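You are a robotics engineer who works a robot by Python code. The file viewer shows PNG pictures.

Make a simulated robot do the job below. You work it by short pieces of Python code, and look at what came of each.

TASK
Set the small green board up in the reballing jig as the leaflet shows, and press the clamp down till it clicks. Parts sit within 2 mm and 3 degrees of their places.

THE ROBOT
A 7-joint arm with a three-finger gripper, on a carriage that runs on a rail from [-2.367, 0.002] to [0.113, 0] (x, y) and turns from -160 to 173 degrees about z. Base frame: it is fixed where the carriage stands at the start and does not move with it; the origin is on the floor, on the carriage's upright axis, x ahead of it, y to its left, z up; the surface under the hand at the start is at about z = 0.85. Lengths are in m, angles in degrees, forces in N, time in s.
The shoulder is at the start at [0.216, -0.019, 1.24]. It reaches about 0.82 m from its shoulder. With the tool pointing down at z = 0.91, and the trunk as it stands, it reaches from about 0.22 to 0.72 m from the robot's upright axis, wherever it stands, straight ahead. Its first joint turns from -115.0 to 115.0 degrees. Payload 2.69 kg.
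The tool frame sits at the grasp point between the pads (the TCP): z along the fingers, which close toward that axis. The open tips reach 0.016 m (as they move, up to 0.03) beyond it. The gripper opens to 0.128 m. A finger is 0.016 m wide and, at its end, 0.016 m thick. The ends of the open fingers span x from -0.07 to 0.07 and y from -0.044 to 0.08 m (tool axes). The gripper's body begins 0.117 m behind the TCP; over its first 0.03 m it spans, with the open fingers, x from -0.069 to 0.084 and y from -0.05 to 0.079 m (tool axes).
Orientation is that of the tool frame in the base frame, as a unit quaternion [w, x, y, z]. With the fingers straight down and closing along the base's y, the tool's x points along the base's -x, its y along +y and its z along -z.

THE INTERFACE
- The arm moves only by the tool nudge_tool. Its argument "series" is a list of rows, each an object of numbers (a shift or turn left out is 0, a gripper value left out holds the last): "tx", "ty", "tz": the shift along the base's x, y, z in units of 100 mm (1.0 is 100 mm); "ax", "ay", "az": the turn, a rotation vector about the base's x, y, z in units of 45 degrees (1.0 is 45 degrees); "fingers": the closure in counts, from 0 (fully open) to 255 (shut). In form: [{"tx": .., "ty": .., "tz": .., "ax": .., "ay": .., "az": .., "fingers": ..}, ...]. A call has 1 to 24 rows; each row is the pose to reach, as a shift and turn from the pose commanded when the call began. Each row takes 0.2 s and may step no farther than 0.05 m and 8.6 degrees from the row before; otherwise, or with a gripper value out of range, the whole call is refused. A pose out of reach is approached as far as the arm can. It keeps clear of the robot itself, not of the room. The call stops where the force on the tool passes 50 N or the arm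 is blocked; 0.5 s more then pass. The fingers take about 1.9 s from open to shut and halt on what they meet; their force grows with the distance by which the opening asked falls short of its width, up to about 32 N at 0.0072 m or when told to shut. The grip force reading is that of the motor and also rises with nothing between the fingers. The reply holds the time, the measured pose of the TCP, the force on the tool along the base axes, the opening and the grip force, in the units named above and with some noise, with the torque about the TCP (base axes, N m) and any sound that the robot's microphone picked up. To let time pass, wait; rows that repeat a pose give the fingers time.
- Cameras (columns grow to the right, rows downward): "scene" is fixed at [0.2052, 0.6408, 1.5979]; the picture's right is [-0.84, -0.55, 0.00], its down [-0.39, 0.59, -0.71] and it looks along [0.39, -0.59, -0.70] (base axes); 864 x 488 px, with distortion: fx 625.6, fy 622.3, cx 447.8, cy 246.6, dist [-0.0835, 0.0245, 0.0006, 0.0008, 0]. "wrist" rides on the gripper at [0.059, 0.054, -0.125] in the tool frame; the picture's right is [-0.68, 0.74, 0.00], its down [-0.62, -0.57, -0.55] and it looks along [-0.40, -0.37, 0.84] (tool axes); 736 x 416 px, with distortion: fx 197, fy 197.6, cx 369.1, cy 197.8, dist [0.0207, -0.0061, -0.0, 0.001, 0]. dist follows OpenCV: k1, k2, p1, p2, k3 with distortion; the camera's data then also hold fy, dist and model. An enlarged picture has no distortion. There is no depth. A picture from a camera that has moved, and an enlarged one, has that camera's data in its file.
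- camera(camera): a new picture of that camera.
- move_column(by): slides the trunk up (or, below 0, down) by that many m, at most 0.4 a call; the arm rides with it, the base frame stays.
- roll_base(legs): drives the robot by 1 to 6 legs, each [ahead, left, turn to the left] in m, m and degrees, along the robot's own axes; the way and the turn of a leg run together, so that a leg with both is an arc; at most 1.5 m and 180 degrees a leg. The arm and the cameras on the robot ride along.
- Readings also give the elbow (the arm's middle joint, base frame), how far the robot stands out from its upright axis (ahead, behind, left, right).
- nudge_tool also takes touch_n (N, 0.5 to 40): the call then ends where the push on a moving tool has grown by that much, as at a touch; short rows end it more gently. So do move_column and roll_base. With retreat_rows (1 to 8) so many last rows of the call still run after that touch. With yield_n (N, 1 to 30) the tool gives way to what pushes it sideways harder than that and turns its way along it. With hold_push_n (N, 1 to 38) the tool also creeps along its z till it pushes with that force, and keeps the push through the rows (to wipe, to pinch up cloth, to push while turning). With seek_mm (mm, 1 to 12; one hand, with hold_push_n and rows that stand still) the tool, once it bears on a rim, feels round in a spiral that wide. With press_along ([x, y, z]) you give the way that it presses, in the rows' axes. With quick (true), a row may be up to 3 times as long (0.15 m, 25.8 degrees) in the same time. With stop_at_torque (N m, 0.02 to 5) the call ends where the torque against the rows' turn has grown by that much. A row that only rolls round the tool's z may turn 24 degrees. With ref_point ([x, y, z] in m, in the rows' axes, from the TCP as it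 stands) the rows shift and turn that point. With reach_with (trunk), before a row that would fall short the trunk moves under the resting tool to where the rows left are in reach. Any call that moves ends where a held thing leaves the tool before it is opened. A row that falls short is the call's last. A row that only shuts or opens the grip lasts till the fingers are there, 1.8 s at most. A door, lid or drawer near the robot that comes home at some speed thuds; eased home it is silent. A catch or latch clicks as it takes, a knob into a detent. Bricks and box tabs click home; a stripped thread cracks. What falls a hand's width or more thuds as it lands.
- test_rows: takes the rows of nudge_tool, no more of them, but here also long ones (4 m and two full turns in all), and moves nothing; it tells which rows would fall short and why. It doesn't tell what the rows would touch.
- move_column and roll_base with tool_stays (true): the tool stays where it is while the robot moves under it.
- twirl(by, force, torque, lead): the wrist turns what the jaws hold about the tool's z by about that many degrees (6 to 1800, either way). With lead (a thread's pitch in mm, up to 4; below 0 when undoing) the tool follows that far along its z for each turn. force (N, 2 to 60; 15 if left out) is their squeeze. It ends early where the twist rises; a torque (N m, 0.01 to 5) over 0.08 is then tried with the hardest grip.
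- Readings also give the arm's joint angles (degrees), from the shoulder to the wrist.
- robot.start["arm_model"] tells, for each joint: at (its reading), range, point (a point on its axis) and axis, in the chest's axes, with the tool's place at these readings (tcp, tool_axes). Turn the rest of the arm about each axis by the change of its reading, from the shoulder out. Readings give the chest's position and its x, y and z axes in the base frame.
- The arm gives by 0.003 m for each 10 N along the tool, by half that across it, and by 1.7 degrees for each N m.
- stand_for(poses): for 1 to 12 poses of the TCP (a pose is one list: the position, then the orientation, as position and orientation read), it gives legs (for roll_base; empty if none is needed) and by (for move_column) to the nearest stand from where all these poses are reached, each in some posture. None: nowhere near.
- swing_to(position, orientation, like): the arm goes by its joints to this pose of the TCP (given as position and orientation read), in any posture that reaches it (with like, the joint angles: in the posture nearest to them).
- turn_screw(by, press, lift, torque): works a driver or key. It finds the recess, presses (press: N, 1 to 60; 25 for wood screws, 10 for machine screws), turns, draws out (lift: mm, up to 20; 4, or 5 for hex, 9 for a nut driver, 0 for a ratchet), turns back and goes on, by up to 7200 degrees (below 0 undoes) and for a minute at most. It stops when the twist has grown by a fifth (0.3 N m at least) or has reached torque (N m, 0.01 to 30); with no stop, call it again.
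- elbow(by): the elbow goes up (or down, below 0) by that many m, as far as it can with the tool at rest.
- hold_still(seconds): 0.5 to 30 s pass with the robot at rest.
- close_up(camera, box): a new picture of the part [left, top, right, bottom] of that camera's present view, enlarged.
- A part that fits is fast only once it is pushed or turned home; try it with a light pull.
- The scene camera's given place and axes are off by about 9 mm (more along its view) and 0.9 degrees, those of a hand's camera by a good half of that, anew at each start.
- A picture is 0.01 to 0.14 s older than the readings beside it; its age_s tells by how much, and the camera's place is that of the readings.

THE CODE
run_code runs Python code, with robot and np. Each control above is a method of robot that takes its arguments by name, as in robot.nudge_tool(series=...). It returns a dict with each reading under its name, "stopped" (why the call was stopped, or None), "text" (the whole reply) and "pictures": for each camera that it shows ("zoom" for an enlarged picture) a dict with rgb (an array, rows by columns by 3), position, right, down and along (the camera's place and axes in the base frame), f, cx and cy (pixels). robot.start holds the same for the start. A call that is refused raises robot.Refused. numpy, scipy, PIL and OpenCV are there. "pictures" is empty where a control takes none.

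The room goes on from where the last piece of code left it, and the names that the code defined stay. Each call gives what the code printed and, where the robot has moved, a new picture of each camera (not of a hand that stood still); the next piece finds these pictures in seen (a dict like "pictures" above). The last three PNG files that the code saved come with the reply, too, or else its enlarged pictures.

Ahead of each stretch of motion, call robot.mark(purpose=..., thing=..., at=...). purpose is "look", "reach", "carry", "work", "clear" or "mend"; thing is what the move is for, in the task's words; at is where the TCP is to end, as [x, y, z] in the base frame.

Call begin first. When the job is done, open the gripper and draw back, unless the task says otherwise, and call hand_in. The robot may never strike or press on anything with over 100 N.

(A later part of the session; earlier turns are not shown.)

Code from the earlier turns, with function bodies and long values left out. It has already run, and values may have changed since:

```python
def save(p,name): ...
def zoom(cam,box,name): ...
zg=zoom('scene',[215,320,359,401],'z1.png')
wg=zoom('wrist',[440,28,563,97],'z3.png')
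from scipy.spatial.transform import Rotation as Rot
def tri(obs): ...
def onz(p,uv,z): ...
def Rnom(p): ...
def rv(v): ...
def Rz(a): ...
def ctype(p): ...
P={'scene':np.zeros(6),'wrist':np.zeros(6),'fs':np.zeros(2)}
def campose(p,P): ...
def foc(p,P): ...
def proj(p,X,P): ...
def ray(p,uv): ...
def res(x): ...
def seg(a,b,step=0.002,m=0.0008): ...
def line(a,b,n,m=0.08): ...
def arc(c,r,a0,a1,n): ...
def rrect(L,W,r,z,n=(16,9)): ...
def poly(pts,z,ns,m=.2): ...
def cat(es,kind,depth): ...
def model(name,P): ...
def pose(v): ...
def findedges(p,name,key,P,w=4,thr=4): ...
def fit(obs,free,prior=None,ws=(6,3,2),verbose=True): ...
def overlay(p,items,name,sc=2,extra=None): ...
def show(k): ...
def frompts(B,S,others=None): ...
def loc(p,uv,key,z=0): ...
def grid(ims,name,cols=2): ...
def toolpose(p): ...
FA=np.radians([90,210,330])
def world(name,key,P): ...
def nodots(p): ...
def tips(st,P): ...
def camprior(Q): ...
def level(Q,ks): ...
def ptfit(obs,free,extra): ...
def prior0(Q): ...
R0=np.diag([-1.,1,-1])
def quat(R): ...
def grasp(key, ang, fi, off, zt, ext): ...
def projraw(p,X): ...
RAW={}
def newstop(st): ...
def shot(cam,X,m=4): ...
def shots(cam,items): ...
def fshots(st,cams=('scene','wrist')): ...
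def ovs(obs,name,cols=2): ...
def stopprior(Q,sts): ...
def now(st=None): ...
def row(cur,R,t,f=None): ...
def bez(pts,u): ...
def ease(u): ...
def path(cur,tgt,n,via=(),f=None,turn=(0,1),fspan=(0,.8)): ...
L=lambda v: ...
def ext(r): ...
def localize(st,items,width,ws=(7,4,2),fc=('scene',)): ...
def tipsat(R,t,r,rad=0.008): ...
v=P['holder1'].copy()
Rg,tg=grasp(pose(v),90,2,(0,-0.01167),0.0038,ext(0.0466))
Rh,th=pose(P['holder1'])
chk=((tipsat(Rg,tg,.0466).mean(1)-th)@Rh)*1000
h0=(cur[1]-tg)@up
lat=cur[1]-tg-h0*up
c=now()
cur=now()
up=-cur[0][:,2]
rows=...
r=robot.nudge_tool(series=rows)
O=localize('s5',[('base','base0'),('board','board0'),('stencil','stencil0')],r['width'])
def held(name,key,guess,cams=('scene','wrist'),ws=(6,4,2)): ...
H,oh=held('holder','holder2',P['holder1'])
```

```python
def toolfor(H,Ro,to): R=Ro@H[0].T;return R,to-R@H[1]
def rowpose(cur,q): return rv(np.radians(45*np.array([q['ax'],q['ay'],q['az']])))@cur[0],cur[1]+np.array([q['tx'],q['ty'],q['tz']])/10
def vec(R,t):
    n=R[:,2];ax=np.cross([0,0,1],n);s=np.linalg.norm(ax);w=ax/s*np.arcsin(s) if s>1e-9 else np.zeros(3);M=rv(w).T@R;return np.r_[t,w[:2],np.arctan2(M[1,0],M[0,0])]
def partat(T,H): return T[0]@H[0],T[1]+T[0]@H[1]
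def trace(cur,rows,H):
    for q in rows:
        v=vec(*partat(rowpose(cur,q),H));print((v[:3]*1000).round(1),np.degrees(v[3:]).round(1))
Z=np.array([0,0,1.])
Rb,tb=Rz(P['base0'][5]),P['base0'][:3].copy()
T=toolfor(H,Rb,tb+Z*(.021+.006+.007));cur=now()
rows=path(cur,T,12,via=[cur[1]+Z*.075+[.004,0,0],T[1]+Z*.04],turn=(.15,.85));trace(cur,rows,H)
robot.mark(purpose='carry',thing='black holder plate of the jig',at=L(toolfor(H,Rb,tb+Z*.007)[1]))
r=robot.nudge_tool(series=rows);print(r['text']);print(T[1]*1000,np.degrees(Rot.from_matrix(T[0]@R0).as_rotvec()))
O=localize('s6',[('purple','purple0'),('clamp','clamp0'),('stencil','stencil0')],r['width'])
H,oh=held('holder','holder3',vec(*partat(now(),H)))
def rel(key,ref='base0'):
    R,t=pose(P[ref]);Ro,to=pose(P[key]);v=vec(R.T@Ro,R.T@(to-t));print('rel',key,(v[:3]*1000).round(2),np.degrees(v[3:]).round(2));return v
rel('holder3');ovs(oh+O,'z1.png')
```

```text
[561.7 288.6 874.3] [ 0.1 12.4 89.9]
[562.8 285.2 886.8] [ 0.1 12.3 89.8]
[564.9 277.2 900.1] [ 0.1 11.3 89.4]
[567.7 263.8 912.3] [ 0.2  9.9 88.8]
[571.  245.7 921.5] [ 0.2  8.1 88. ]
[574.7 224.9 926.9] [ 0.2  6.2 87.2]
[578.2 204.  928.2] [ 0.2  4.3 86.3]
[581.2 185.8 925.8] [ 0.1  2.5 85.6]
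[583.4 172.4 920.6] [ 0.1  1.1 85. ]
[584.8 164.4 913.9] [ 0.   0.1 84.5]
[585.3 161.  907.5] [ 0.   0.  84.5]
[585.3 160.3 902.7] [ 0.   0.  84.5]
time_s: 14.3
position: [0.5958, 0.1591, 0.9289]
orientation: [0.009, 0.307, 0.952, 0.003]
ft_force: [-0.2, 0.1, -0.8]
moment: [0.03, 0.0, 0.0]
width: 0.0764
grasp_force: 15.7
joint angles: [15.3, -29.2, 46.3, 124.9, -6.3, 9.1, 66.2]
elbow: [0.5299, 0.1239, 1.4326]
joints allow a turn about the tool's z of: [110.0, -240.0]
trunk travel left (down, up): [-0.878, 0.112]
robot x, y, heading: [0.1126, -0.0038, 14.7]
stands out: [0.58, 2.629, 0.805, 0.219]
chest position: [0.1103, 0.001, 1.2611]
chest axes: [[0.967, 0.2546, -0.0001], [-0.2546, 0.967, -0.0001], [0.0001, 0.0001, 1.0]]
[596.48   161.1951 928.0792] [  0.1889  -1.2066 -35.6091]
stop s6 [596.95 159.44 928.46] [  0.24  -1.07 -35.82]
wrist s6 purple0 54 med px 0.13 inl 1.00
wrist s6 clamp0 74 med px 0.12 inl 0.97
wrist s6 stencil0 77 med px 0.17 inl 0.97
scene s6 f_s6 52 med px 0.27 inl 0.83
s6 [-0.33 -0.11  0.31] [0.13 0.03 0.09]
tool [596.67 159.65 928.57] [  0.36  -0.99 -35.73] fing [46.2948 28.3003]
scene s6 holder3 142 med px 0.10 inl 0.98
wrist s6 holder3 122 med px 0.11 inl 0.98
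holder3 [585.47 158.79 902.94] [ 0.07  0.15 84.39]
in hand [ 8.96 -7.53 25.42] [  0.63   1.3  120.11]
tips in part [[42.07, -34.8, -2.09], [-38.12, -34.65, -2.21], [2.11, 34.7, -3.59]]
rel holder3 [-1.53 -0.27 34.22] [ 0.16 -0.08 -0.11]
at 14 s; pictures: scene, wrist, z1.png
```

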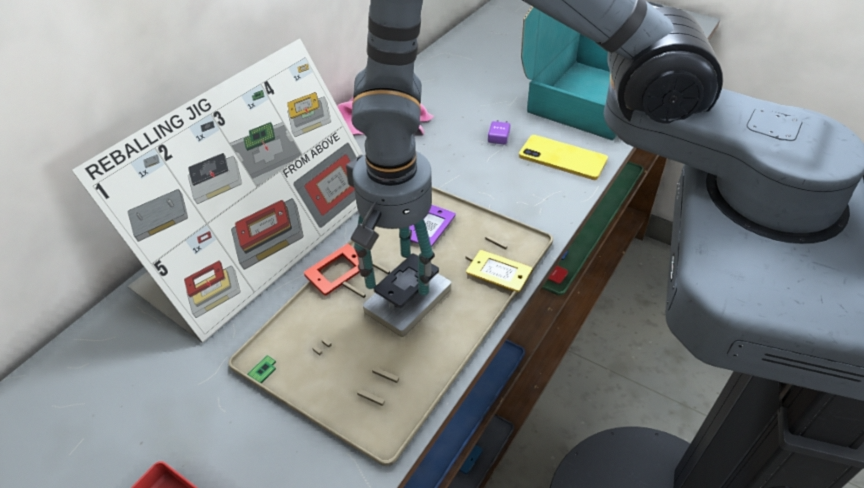

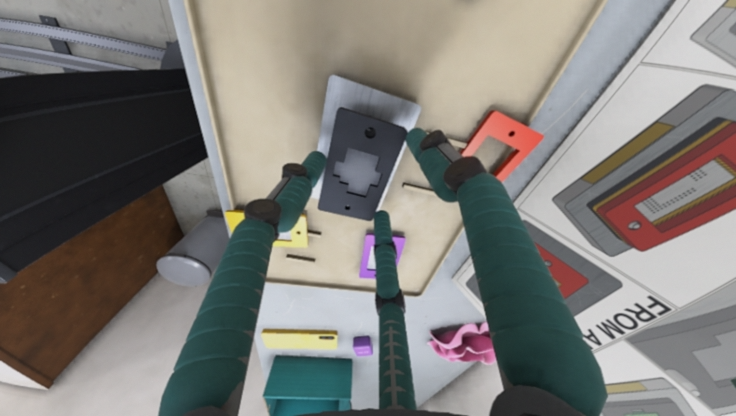

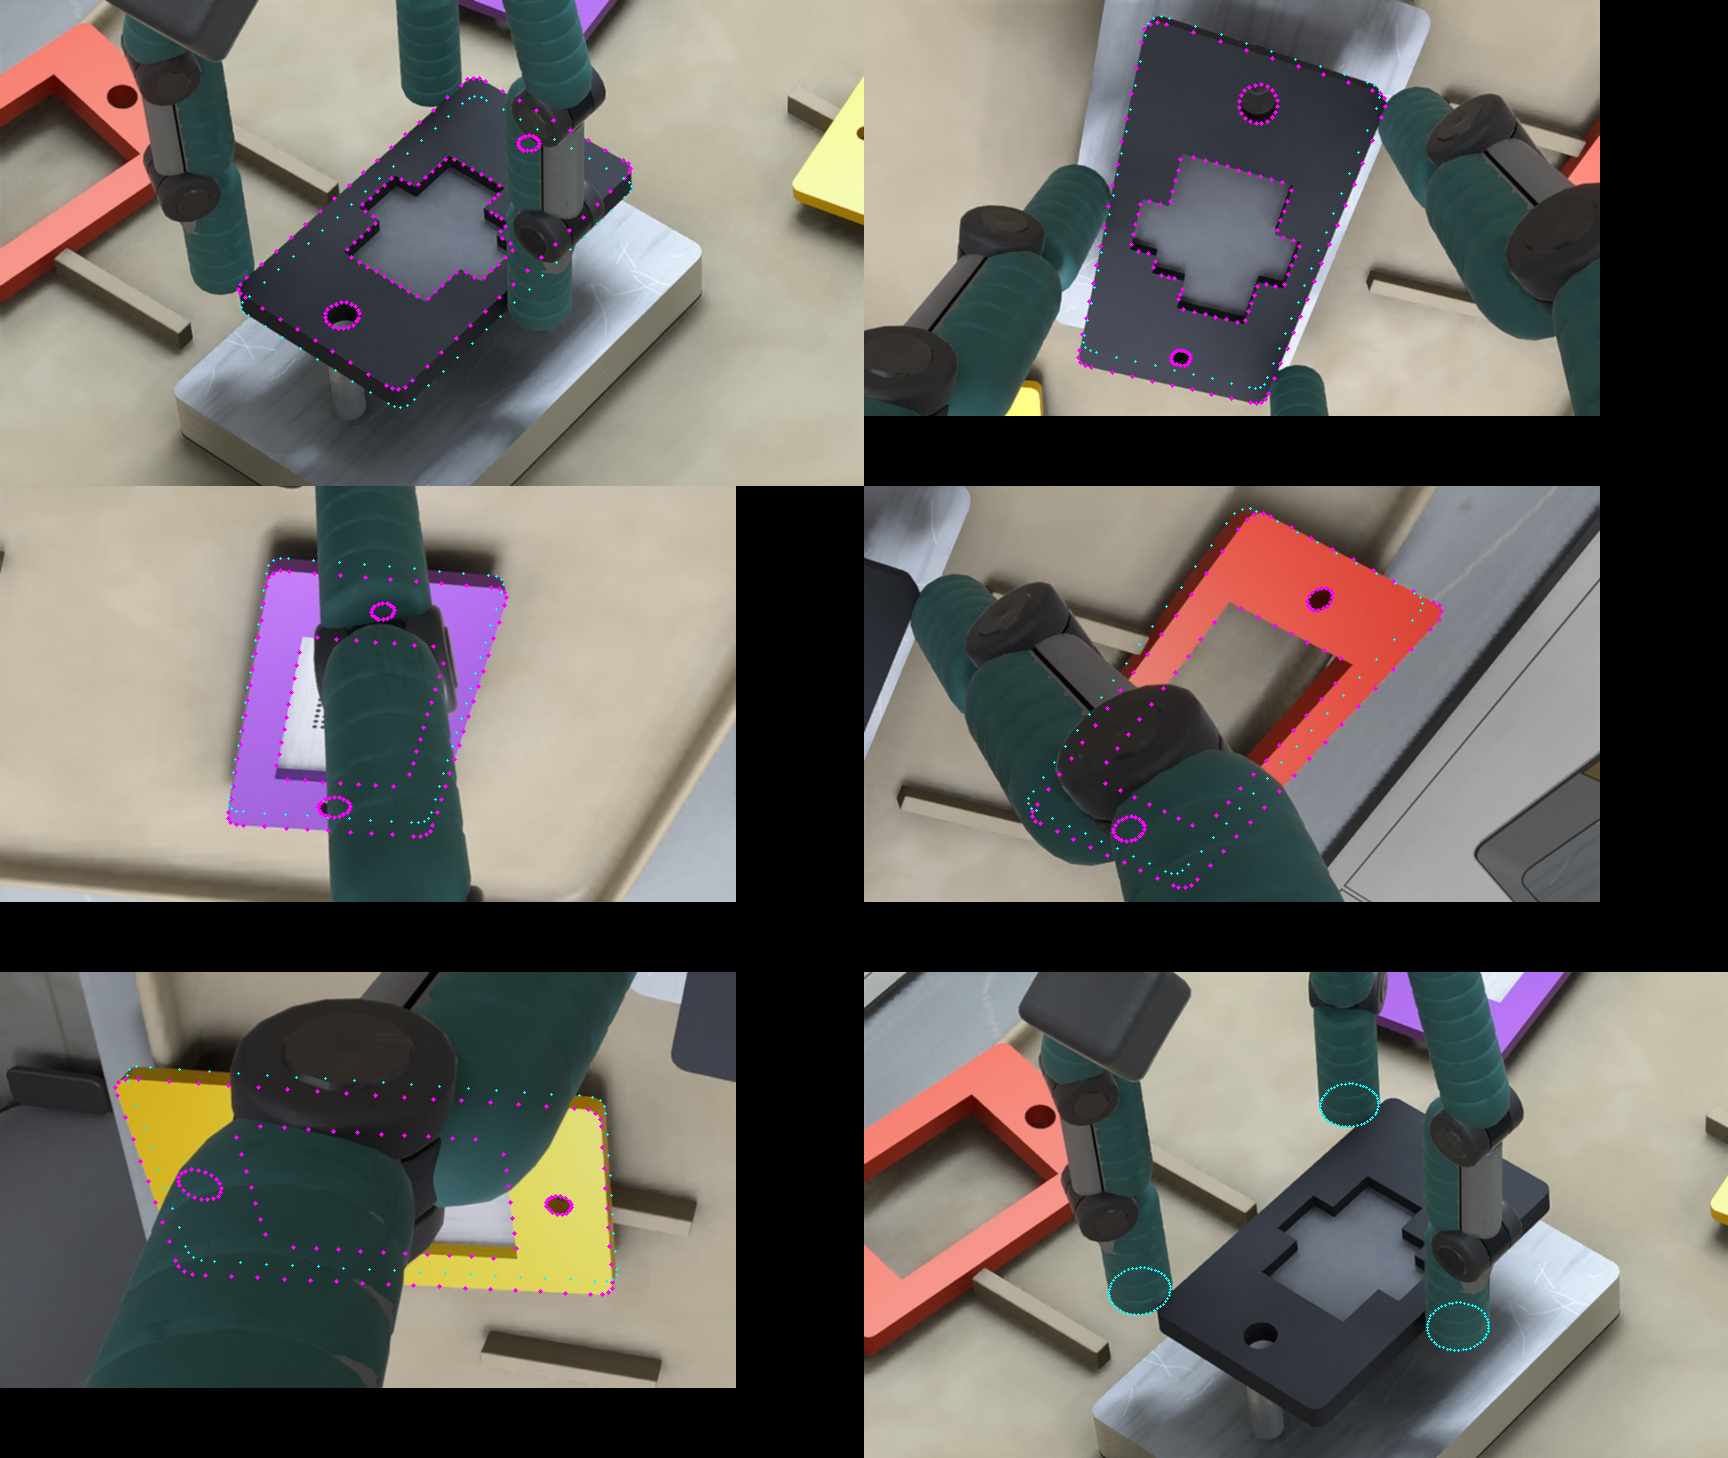

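```python
REF=[('purple','purple0'),('clamp','clamp0'),('stencil','stencil0'),('base','base0')]
T=toolfor(H,Rb,tb+Z*(.021+.001+.007));cur=now()
r=robot.nudge_tool(series=path(cur,T,3),touch_n=4);print(r['text']);print(T[1]*1000,np.degrees(Rot.from_matrix(T[0]@R0).as_rotvec()))
O=localize('s7',REF,r['width'])
H,oh=held('holder','holder3',vec(*partat(now(),H)))
rel('holder3');ovs(oh,'z1.png')
```

```text
time_s: 15.2
position: [0.5963, 0.1602, 0.9244]
orientation: [0.009, 0.307, 0.952, 0.003]
ft_force: [1.2, -0.4, -0.9]
moment: [-0.01, 0.0, 0.0]
width: 0.0764
grasp_force: 15.6
joint angles: [15.1, -29.2, 47.3, 124.5, -6.5, 8.4, 66.9]
elbow: [0.5329, 0.1272, 1.4284]
joints allow a turn about the tool's z of: [130.0, -240.0]
trunk travel left (down, up): [-0.878, 0.112]
robot x, y, heading: [0.1126, -0.0037, 14.7]
stands out: [0.581, 2.629, 0.804, 0.218]
chest position: [0.1103, 0.0008, 1.2611]
chest axes: [[0.967, 0.2546, -0.0001], [-0.2546, 0.967, 0.0], [0.0001, 0.0, 1.0]]
[596.4791 161.2419 923.3792] [  0.3393  -1.1633 -35.6205]
stop s7 [598.09 162.46 923.32] [  0.19  -1.2  -35.74]
wrist s7 purple0 56 med px 0.10 inl 1.00
wrist s7 clamp0 73 med px 0.12 inl 1.00
wrist s7 stencil0 78 med px 0.10 inl 1.00
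wrist s7 base0 45 med px 0.12 inl 0.89
scene s7 f_s7 49 med px 0.28 inl 0.88
s7 [-0.94 -1.6   0.84] [ 0.23  0.13 -0.01]
tool [596.85 161.37 923.8 ] [  0.37  -1.01 -35.76] fing [46.1978 28.3151]
scene s7 holder3 131 med px 0.12 inl 0.97
wrist s7 holder3 126 med px 0.09 inl 0.98
holder3 [585.69 160.57 898.23] [ 0.06  0.13 84.36]
in hand [ 8.96 -7.46 25.36] [  0.6    1.3  120.11]
tips in part [[41.93, -34.72, -2.17], [-38.08, -34.57, -2.32], [2.06, 34.64, -3.67]]
rel holder3 [ 0.26 -0.32 29.51] [ 0.14 -0.07 -0.14]
at 15 s; pictures: scene, wrist, z1.png
```

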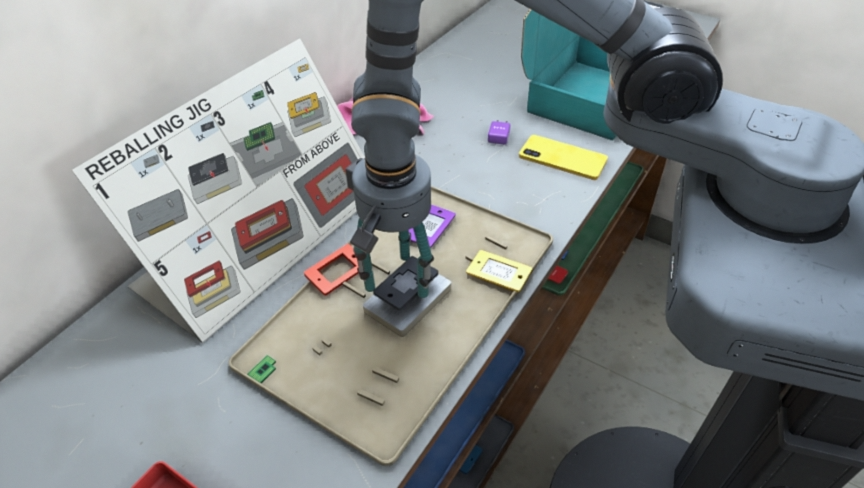

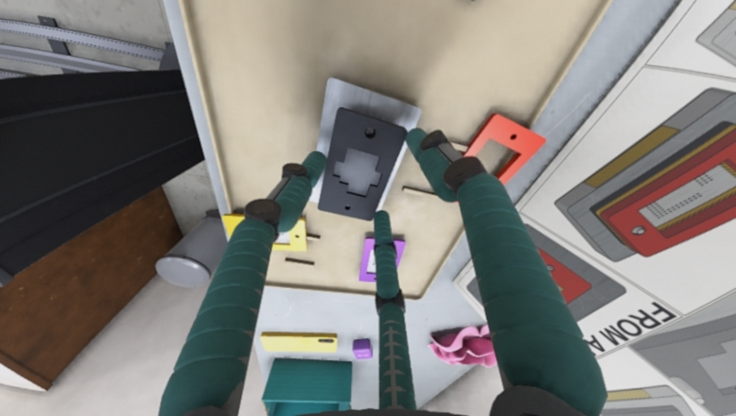

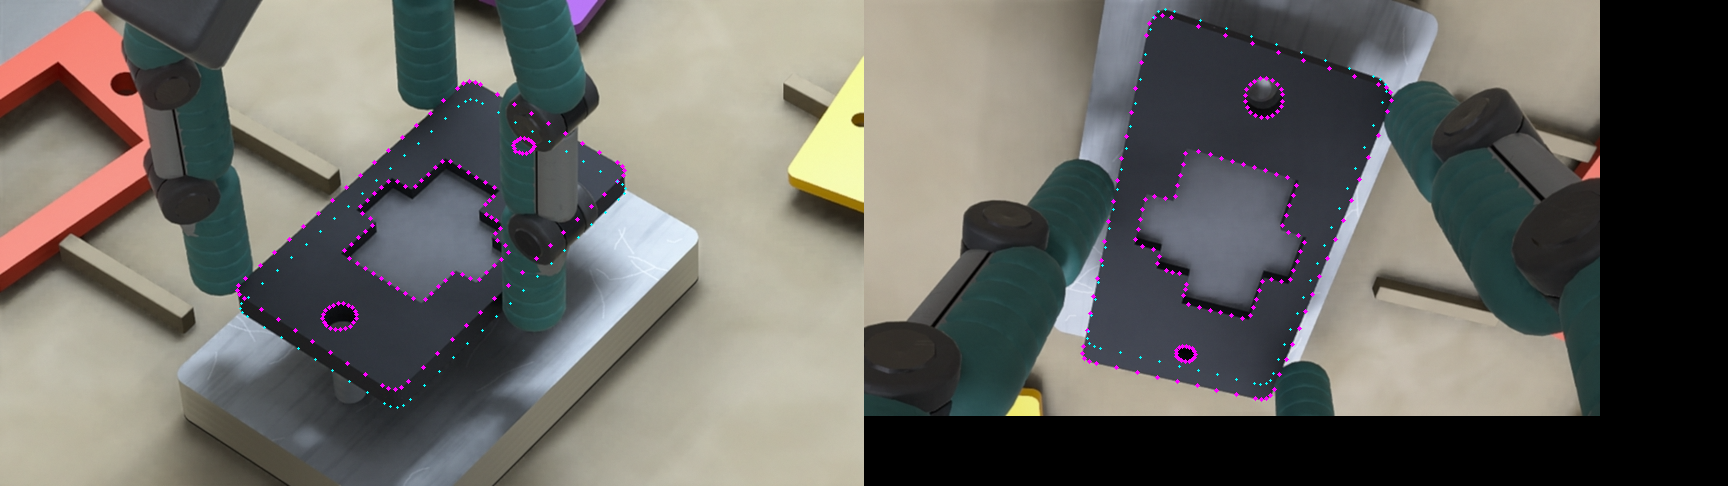

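```python
def descend(cur,T,hs,f=None): return [row(cur,T[0],T[1]+Z*h,f) for h in hs]
T=toolfor(H,Rb,tb+Z*.007);cur=now()
r=robot.nudge_tool(series=descend(cur,T,[.0205,.018,.0155,.012,.008,.0045,.002,.0007,-.0002]),touch_n=5);print(r['text']);print(T[1]*1000,np.degrees(Rot.from_matrix(T[0]@R0).as_rotvec()))
O=localize('s8',REF,r['width'])
H,oh=held('holder','holder3',vec(*partat(now(),H)))
rel('holder3');ovs(oh,'z1.png')
```

```text
time_s: 17.3
position: [0.5961, 0.1613, 0.9009]
orientation: [0.013, 0.303, 0.953, 0.0]
ft_force: [-0.6, -0.4, 1.7]
moment: [-0.01, 0.09, -0.05]
width: 0.0764
grasp_force: 15.2
joint angles: [16.3, -31.4, 52.0, 122.6, -14.5, 5.2, 77.0]
elbow: [0.5407, 0.1366, 1.408]
joints allow a turn about the tool's z of: [100.0, -310.0]
trunk travel left (down, up): [-0.878, 0.112]
robot x, y, heading: [0.1126, -0.0037, 14.7]
stands out: [0.58, 2.629, 0.805, 0.219]
chest position: [0.1104, -0.0006, 1.2593]
chest axes: [[0.967, 0.2547, 0.0005], [-0.2547, 0.967, 0.0002], [-0.0004, -0.0004, 1.0]]
[596.4464 161.1827 901.3095] [  0.3593  -1.1492 -35.6178]
stop s8 [597.38 162.33 900.6 ] [ -0.06  -1.59 -35.33]
wrist s8 purple0 56 med px 0.09 inl 0.98
wrist s8 clamp0 78 med px 0.15 inl 1.00
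wrist s8 stencil0 92 med px 0.15 inl 1.00
wrist s8 base0 73 med px 0.12 inl 1.00
scene s8 f_s8 52 med px 0.31 inl 0.85
s8 [-0.78 -1.17  1.28] [0.22 0.09 0.05]
tool [596.49 161.65 901.56] [  0.12  -1.44 -35.28] fing [46.2283 28.3815]
scene s8 holder3 132 med px 0.10 inl 0.97
wrist s8 holder3 109 med px 0.09 inl 0.97
holder3 [585.45 160.61 876.  ] [-0.21 -0.2  84.83]
in hand [ 9.   -7.47 25.29] [  0.72   1.25 120.11]
tips in part [[41.93, -34.78, -2.37], [-38.14, -34.62, -2.38], [2.04, 34.63, -3.82]]
rel holder3 [ 0.29 -0.08  7.28] [-0.21  0.17  0.34]
at 17 s; pictures: scene, wrist, z1.png
```

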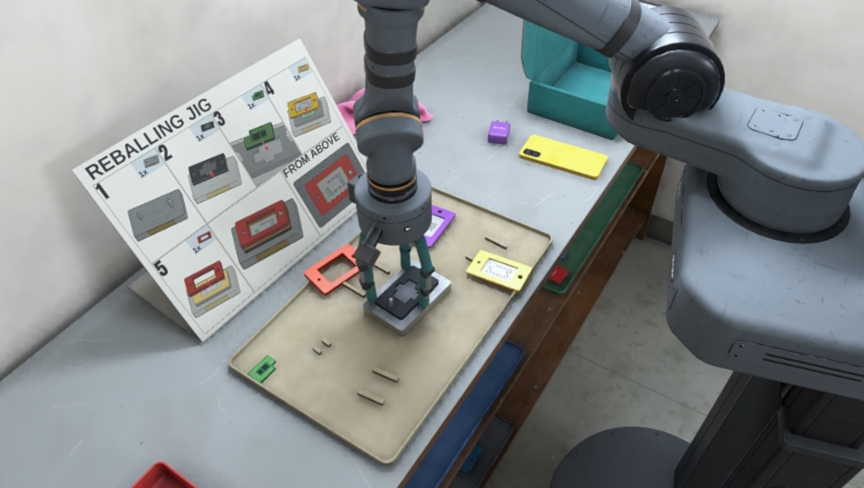

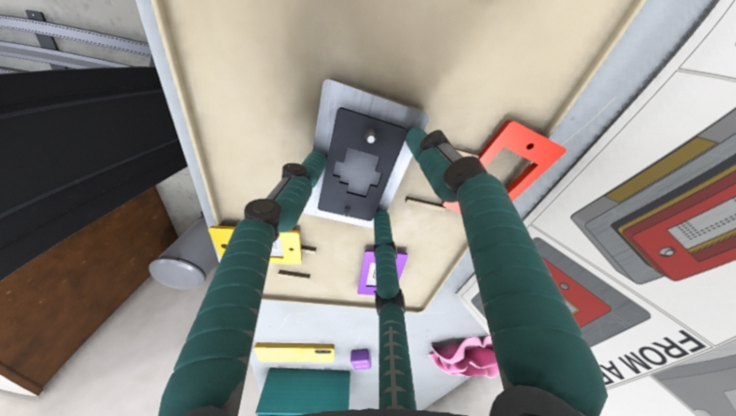

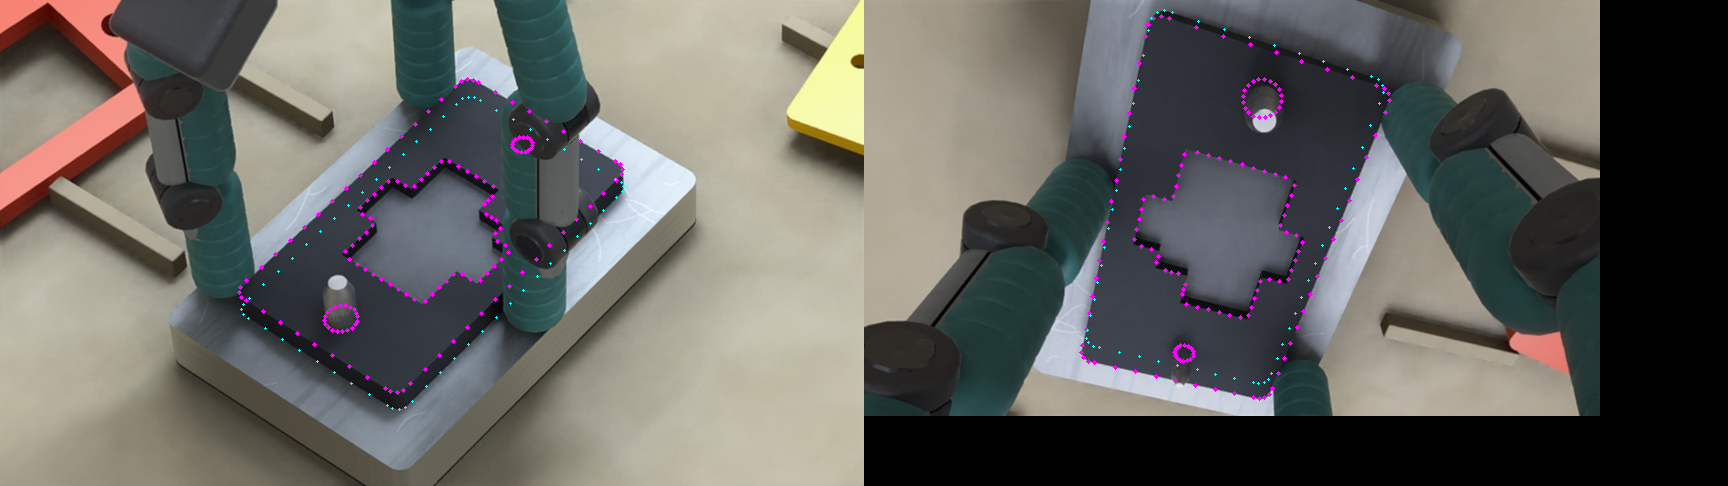

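```python
TIP=0.00125
# pinch by two fingers on the long sides, third finger free beyond the small pin
F1=np.array([-.0108,.0207]);F2=np.array([-.0135,-.0207]);mid=(F1+F2)/2;e=F1-F2;s_=np.linalg.norm(e);nrm=np.array([-e[1],e[0]])/s_
F3=mid+nrm*s_*.866;C=(F1+F2+F3)/3;angB=np.degrees(np.arctan2(nrm[1],nrm[0]));print(F3,C,angB,np.linalg.norm(F3-[-.036,0]),s_/3**.5)
Gb=grasp('board0',angB,1,C,0.0028-TIP,ext(.0239));print(Gb[1],np.degrees(Rot.from_matrix(Gb[0]@R0).as_rotvec()))
Rk,tk=pose(P['board0']);print(((tipsat(*Gb,.0239).mean(1)-tk)@Rk)*1000)
Gbp=grasp((Rb,tb+Z*.0098),angB,1,C,0.0028-TIP,ext(.0239))
grid([overlay(zg,[],None,1,extra=tipsat(*Gb,.028).reshape(-1,3)),overlay(wg,[],None,1,extra=tipsat(*Gb,.028).reshape(-1,3))],'z1.png')
Gs=grasp('stencil0',-90,0,(0,0.01155),0.003,0.028);Gsp=grasp((Rb,tb+Z*.011),-90,0,(0,0.01155),0.003,0.028)
Gc=grasp('clamp0',90,0,(0,-0.01155),0.003,0.028);Gcp=grasp((Rb,tb+Z*.019),90,0,(0,-0.01155),0.003,0.028)
cur=now()
for g in (Gs,Gsp,Gc,Gcp): print(g[1],np.degrees(Rot.from_matrix(g[0]@R0).as_rotvec()))
for dz in (0,.1):
    print(robot.test_rows(series=[row(cur,g[0],g[1]+Z*(dz+h)) for g,h in [(cur,.04),(Gb,.03),(Gb,0),(Gbp,.03),(Gbp,0),(Gs,.03),(Gs,0),(Gsp,.03),(Gsp,0),(Gc,.03),(Gc,0)]])['text'])
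```

```text
[-0.048   0.0023] [-0.0241  0.0008] 176.26860300083956 0.012228032752654864 0.023953079134006967
[0.6843 0.351  0.8847] [  0.0035   0.0023 -66.2856]
[[-13.5231 -20.6524  -1.55  ]
 [-47.9501   2.3348  -1.55  ]
 [-10.8291  20.6558  -1.55  ]]
[0.4931 0.029  0.8899] [-0.0501  1.3999  4.5119]
[0.5738 0.1614 0.9047] [ -0.      -0.     -95.5073]
[0.6984 0.1765 0.8892] [   8.4078   -6.8976 -101.2652]
[0.5968 0.1592 0.9127] [ 0.      0.     84.4927]
every row is in reach
every row is in reach
at 17 s; pictures: scene, wrist, z1.png
```

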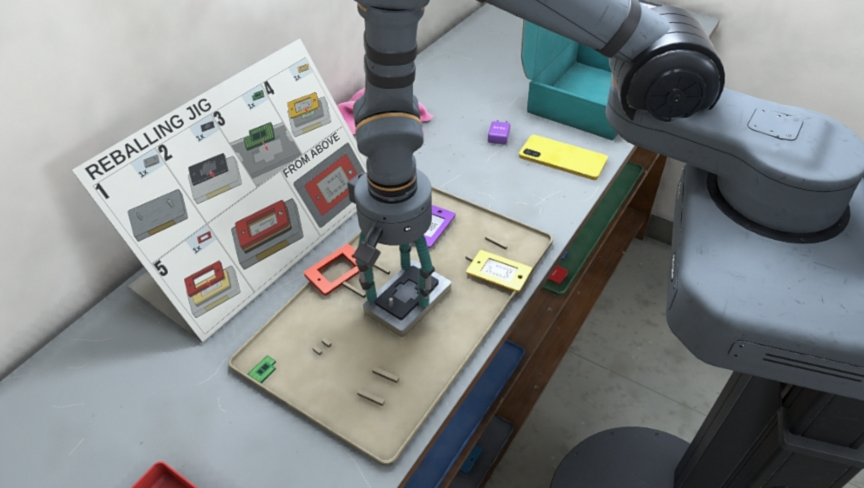

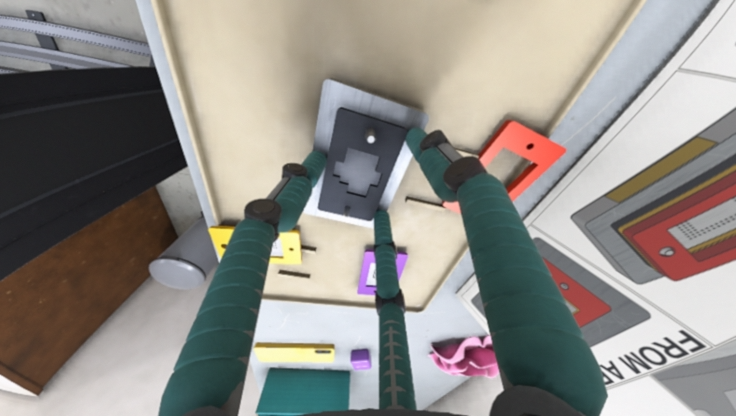

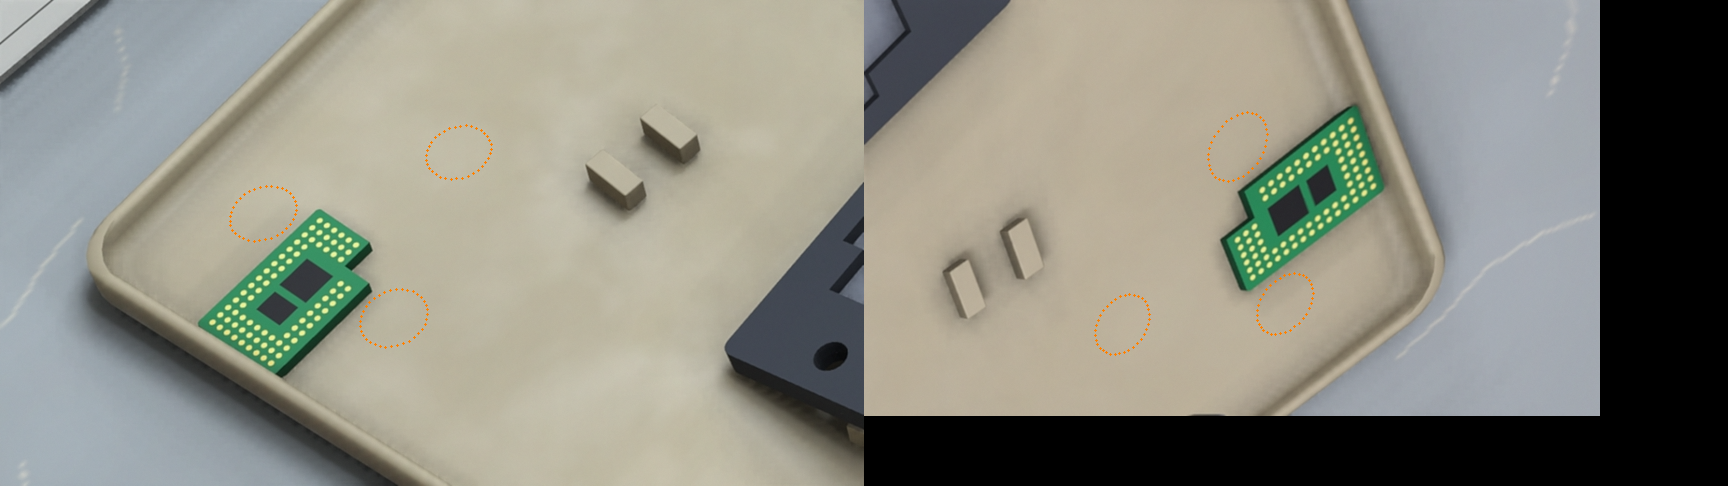

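```python
cur=now()
robot.mark(purpose='clear',thing='black holder plate of the jig',at=L(cur[1]+Z*.028))
rows=[row(cur,cur[0],cur[1]+Z*h,f) for h,f in [(0,97),(0,88),(.003,88),(.013,88),(.028,88)]]
r=robot.nudge_tool(series=rows);print(r['text'])
cur=(cur[0],cur[1]+Z*.028)
robot.mark(purpose='reach',thing='small green board',at=L(Gb[1]))
T=(Gb[0],Gb[1]+Z*.092)
r=robot.nudge_tool(series=path(cur,T,10,via=[cur[1]+[.01,.03,.05]],f=(88,174),fspan=(.1,.9)));print(r['text'])
assert r['stopped'] is None and np.linalg.norm(np.array(r['position'])-T[1])<.005
r=robot.move_column(by=-0.08);print(r['text'])
print((Gb[1]+Z*.012)*1000)
P['holder4']=P['holder3'].copy();oh=shots('scene',[('holder','holder4')])
fit(oh,['holder4'],lambda Q:level(Q,['holder4'])+[(Q['holder4'][2]-tb[2]-.007)/1e-5],ws=(4,2));rel('holder4')
O=localize('s9',[('board','board0'),('base','base0'),('clamp','clamp0'),('holder','holder4')],r['width'],ws=(10,6,3,2));ovs(oh+O,'z1.png')
```

```text
time_s: 18.9
position: [0.5963, 0.162, 0.9281]
orientation: [0.012, 0.303, 0.953, 0.001]
ft_force: [0.2, -1.2, -0.1]
moment: [0.0, 0.03, 0.02]
width: 0.0842
grasp_force: 0.0
joint angles: [15.0, -29.7, 46.4, 124.9, -9.0, 8.9, 69.2]
elbow: [0.5285, 0.1292, 1.4351]
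joints allow a turn about the tool's z of: [130.0, -240.0]
trunk travel left (down, up): [-0.878, 0.112]
robot x, y, heading: [0.1126, -0.0037, 14.7]
stands out: [0.579, 2.629, 0.804, 0.219]
chest position: [0.1106, -0.0004, 1.2593]
chest axes: [[0.967, 0.2546, 0.0003], [-0.2546, 0.967, 0.0001], [-0.0003, -0.0002, 1.0]]
time_s: 21.4
position: [0.6842, 0.3497, 0.9756]
orientation: [0.002, 0.549, 0.836, 0.001]
ft_force: [-0.4, 0.6, 0.6]
moment: [0.01, 0.0, 0.01]
width: 0.0403
grasp_force: 0.0
joint angles: [-6.7, -15.6, 58.1, 73.1, -15.3, 56.7, 88.5]
elbow: [0.5234, 0.2308, 1.381]
joints allow a turn about the tool's z of: [90.0, -260.0]
trunk travel left (down, up): [-0.878, 0.112]
robot x, y, heading: [0.1126, -0.0037, 14.6]
stands out: [0.711, 2.629, 0.804, 0.218]
chest position: [0.1108, -0.0005, 1.2593]
chest axes: [[0.967, 0.2546, 0.0001], [-0.2546, 0.967, 0.0002], [-0.0001, -0.0002, 1.0]]
time_s: 22.9
position: [0.6839, 0.3499, 0.8975]
orientation: [0.002, 0.548, 0.836, 0.001]
ft_force: [0.1, -0.4, 0.3]
moment: [0.0, 0.0, -0.01]
width: 0.0403
grasp_force: 0.1
joint angles: [-6.0, -16.6, 58.0, 73.1, -15.3, 56.8, 88.7]
elbow: [0.5226, 0.2312, 1.3018]
trunk travel left (down, up): [-0.798, 0.192]
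robot x, y, heading: [0.1126, -0.0037, 14.7]
stands out: [0.71, 2.629, 0.804, 0.219]
chest position: [0.1105, 0.0, 1.1806]
chest axes: [[0.967, 0.2546, 0.0002], [-0.2546, 0.967, 0.0001], [-0.0002, -0.0002, 1.0]]
[684.3316 350.9836 896.7483]
scene s8 holder4 164 med px 0.15 inl 0.95
rel holder4 [ 0.29 -0.05  7.  ] [ 0.02 -0.04  0.17]
stop s9 [685.22 350.72 896.55] [  0.11  -0.3  -66.43]
wrist s9 board0 71 med px 0.18 inl 0.93
wrist s9 base0 75 med px 0.23 inl 0.95
wrist s9 clamp0 88 med px 0.18 inl 1.00
wrist s9 holder4 155 med px 0.24 inl 0.94
scene s9 f_s9 65 med px 0.11 inl 1.00
s9 [-2.   -0.02  0.11] [ 0.09 -0.07  0.1 ]
tool [683.5  350.85 896.51] [  0.23  -0.3  -66.33] fing [28.1496 29.9674]
at 23 s; pictures: scene, wrist, z1.png
```

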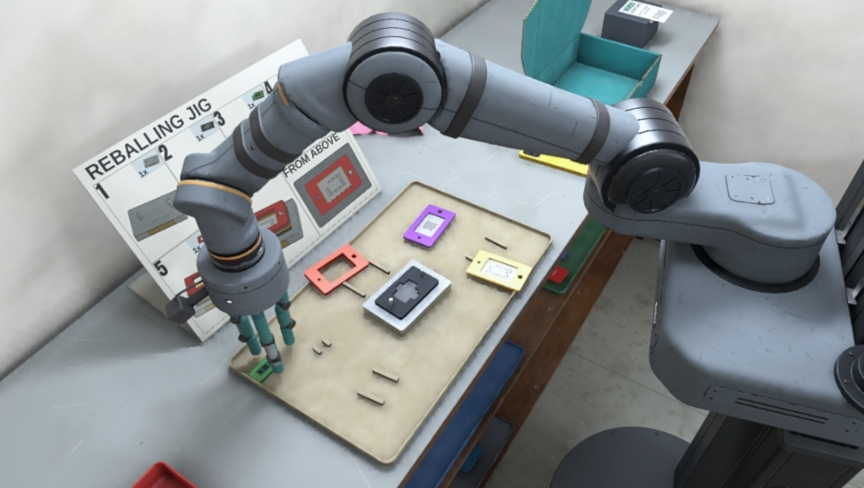

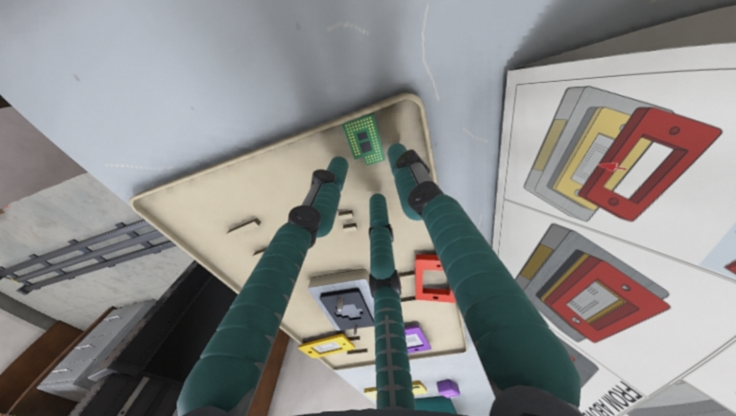

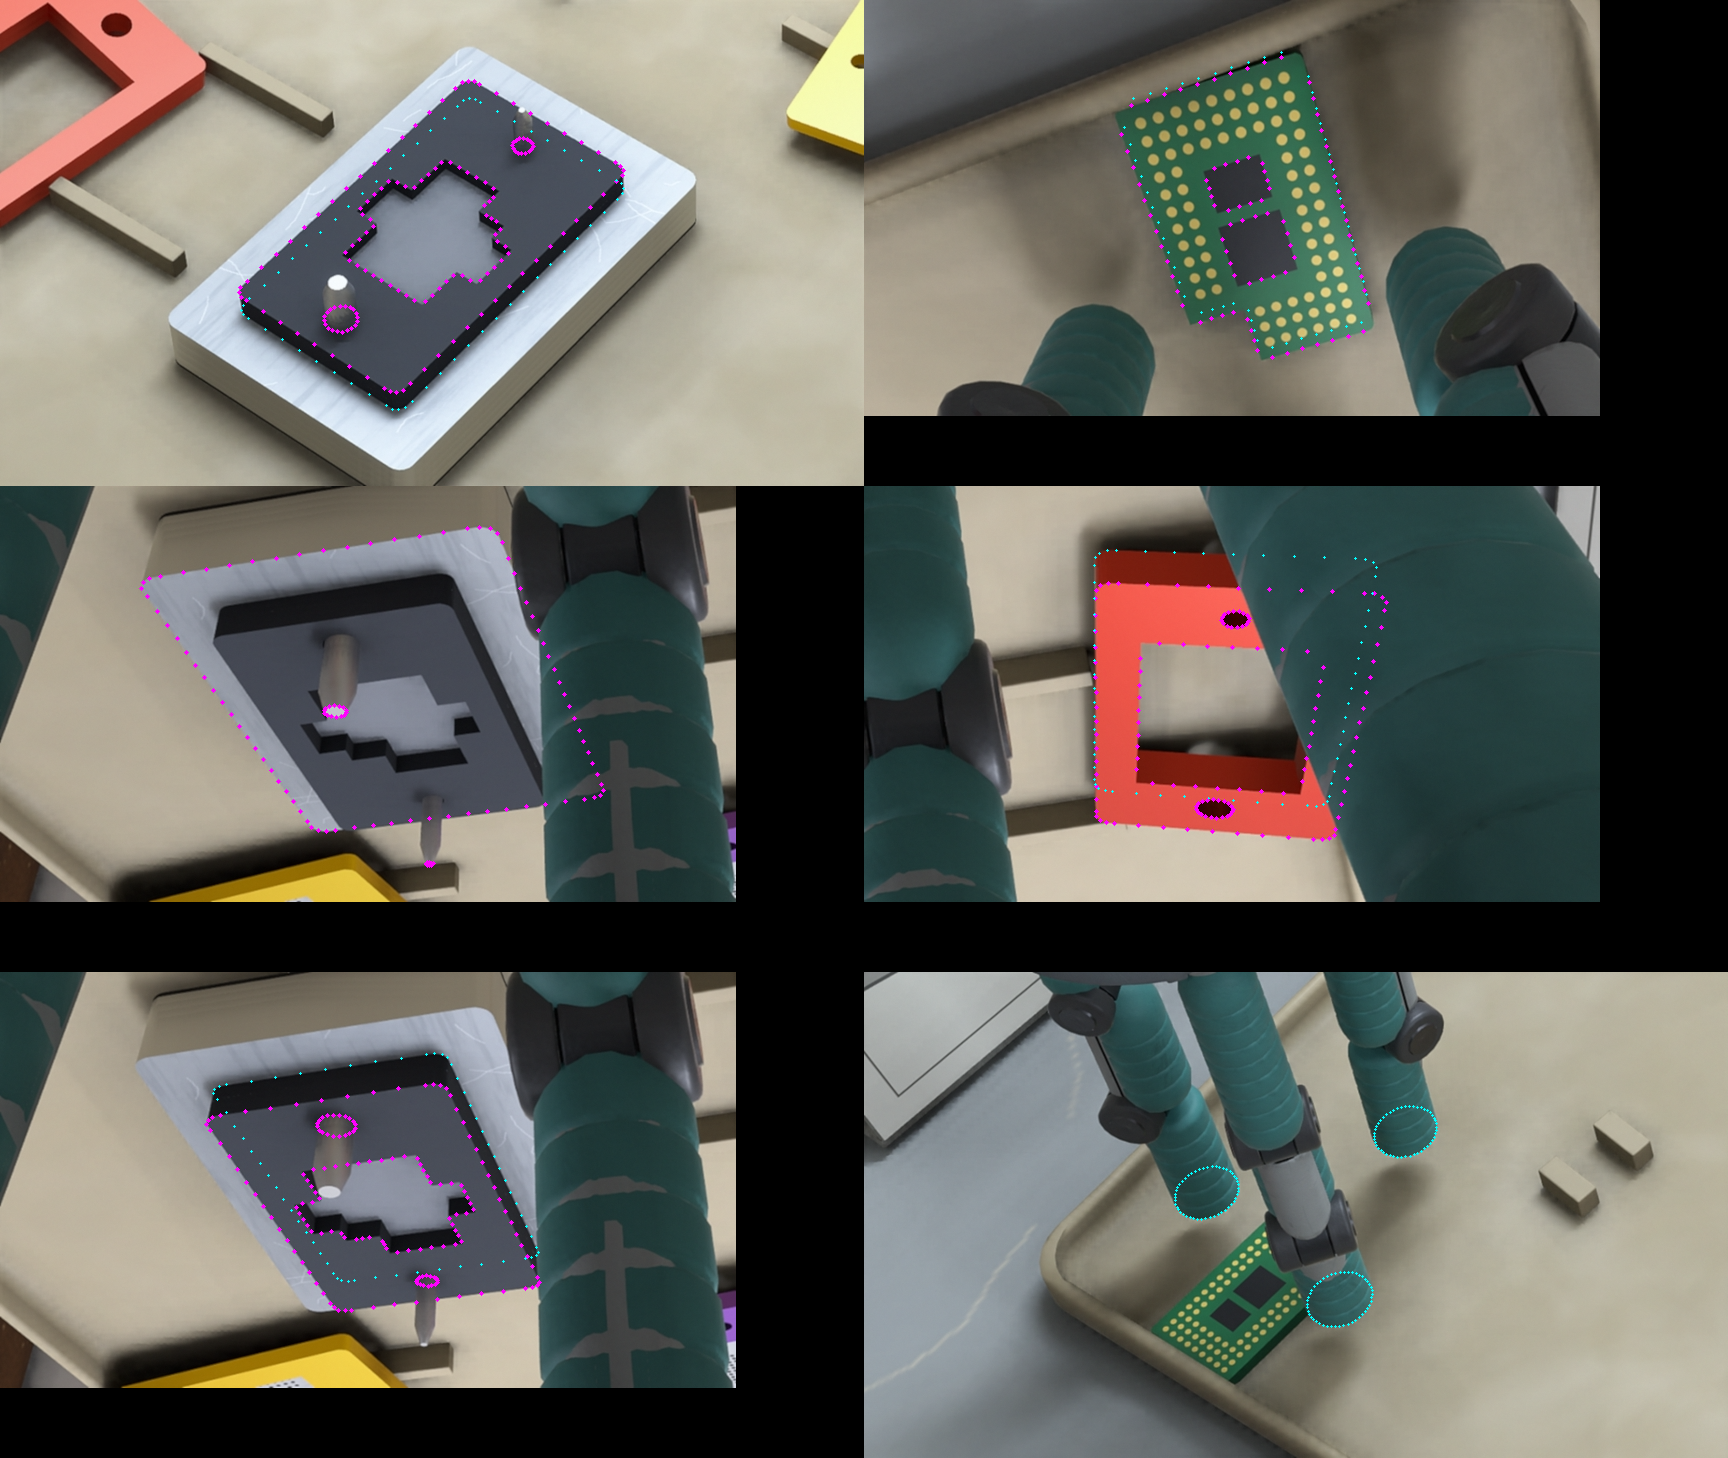

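```python
O9=O
cur=now()
r=robot.nudge_tool(series=descend(cur,Gb,[.009,.0045,.0015,0]),touch_n=4);print(r['text']);print(Gb[1]*1000)
O=localize('s10',[('board','board0'),('base','base0'),('clamp','clamp0'),('holder','holder4')],r['width'],ws=(10,6,3,2))
H,oh=held('board','board1',P['board0'],ws=(3,2));ovs(oh,'z1.png')
```

```text
time_s: 24.1
position: [0.6844, 0.3504, 0.8838]
orientation: [-0.004, 0.548, 0.837, 0.0]
ft_force: [0.5, -0.7, 1.2]
moment: [-0.01, -0.06, 0.03]
width: 0.0403
grasp_force: 0.1
joint angles: [-6.0, -16.1, 60.2, 71.6, -14.6, 56.5, 87.9]
elbow: [0.5292, 0.2292, 1.292]
joints allow a turn about the tool's z of: [90.0, -260.0]
trunk travel left (down, up): [-0.798, 0.192]
robot x, y, heading: [0.1126, -0.0037, 14.7]
stands out: [0.713, 2.629, 0.804, 0.219]
chest position: [0.1105, 0.0, 1.1806]
chest axes: [[0.967, 0.2546, 0.0002], [-0.2546, 0.967, 0.0001], [-0.0002, -0.0002, 1.0]]
[684.3316 350.9836 884.7483]
stop s10 [685.76 351.32 882.71] [ -0.12   0.43 -66.38]
wrist s10 board0 70 med px 0.18 inl 0.96
wrist s10 base0 75 med px 0.25 inl 1.00
wrist s10 clamp0 89 med px 0.18 inl 1.00
wrist s10 holder4 152 med px 0.25 inl 0.94
scene s10 f_s10 61 med px 0.22 inl 0.93
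s10 [-1.73 -0.29  1.69] [ 0.05 -0.06  0.05]
tool [684.23 351.11 884.31] [ -0.04   0.4  -66.33] fing [28.1359 30.1993]
scene s10 board1 73 med px 0.12 inl 0.93
wrist s10 board1 71 med px 0.14 inl 0.93
board1 [686.18 375.02 856.41] [-0.21 -0.06 87.51]
in hand [20.97 11.5  27.96] [ -0.63  -0.45 153.83]
tips in part [[-11.47, -24.16, -2.49], [-51.95, 2.97, -2.55], [-8.21, 24.46, -2.11]]
at 24 s; pictures: scene, wrist, z1.png
```

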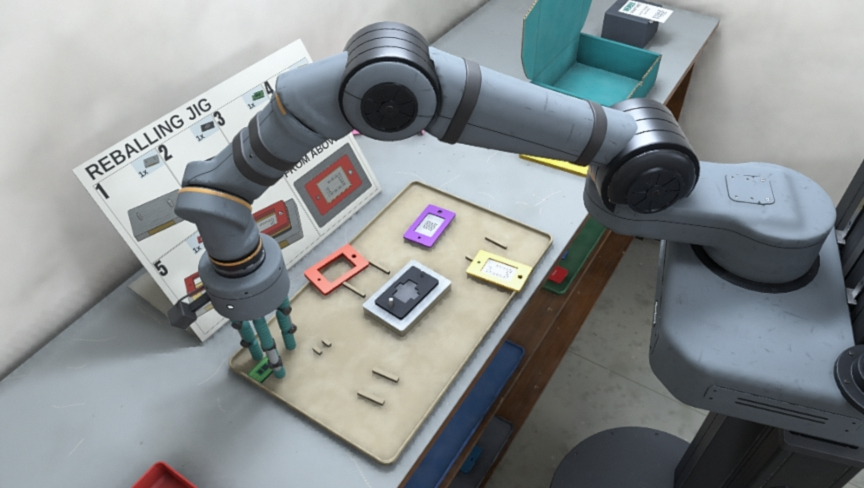

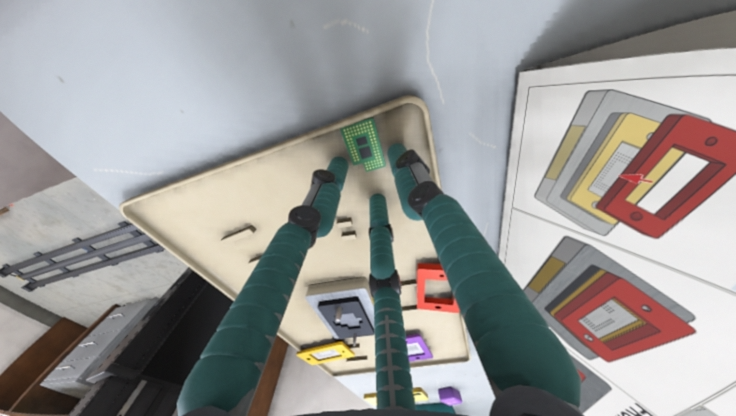

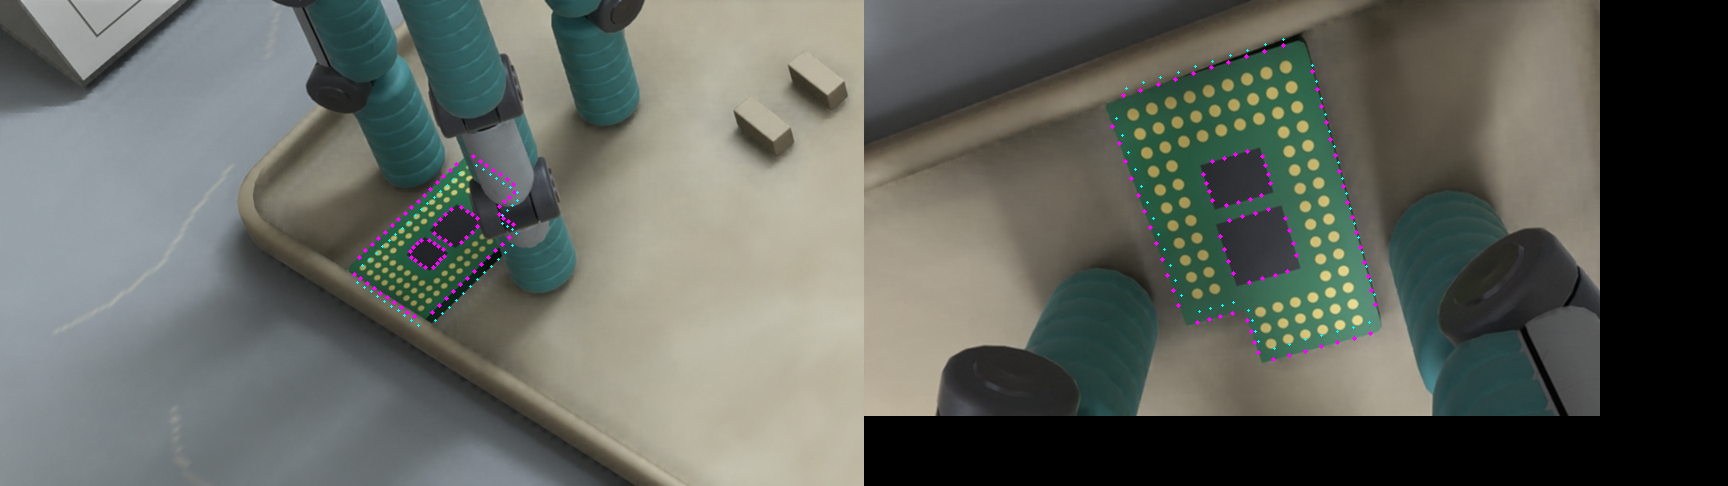

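```python
cur=now()
rows=[row(cur,cur[0],cur[1]+Z*h,f) for h,f in [(.0008,180),(.0011,186),(.0011,192),(.0011,200),(.0011,200)]]
r=robot.nudge_tool(series=rows);print(r['text'])
O=localize('s11',[('base','base0'),('clamp','clamp0'),('holder','holder4')],r['width'],ws=(10,6,3,2))
H,oh=held('board','board1',P['board0'],ws=(6,3,2))
P['f_s11']=np.r_[P['f_s11'],0,0,0];of=fshots('s11')
fit(of,['f_s11'],lambda Q:[Q['f_s11'][2:].sum()/1e-5],ws=(6,3,2));print(P['f_s11']*1000)
ovs(oh+of,'z1.png')
```

```text
time_s: 25.8
position: [0.6846, 0.3514, 0.8857]
orientation: [-0.004, 0.548, 0.837, 0.0]
ft_force: [-0.2, -0.3, 0.3]
mean force: [0.54, -0.08, 0.24]
moment: [-0.02, 0.06, -0.01]
width: 0.0324
grasp_force: 17.4
joint angles: [-6.0, -16.2, 59.9, 71.8, -14.6, 56.5, 87.9]
elbow: [0.5262, 0.233, 1.2947]
joints allow a turn about the tool's z of: [90.0, -260.0]
trunk travel left (down, up): [-0.798, 0.192]
robot x, y, heading: [0.1126, -0.0037, 14.7]
stands out: [0.713, 2.629, 0.804, 0.218]
chest position: [0.1107, 0.0002, 1.1806]
chest axes: [[0.967, 0.2546, 0.0], [-0.2546, 0.967, 0.0], [0.0, 0.0, 1.0]]
stop s11 [684.31 351.05 884.42] [ -0.04   0.4  -66.44]
wrist s11 base0 73 med px 0.28 inl 0.97
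wrist s11 clamp0 62 med px 0.16 inl 0.98
wrist s11 holder4 153 med px 0.25 inl 0.94
scene s11 f_s11 63 med px 0.17 inl 0.95
s11 [-0.21  0.13  1.16] [ 0.01 -0.02  0.12]
tool [684.3  351.15 885.56] [ -0.02   0.39 -66.33] fing [23.6309 29.8541]
scene s11 board1 73 med px 0.15 inl 0.93
wrist s11 board1 72 med px 0.10 inl 0.93
board1 [685.98 374.77 856.49] [-0.08 -0.19 87.27]
in hand [20.8  11.13 29.14] [ -0.48  -0.62 153.59]
tips in part [[-13.07, -20.44, -0.96], [-47.16, 2.2, -0.89], [-10.5, 20.41, -0.58]]
scene s11 f_s11 62 med px 0.18 inl 0.90
wrist s11 f_s11 58 med px 0.28 inl 0.86
[23.5792 29.8419  0.074  -0.0612 -0.0128]
at 26 s; pictures: scene, wrist, z1.png
```

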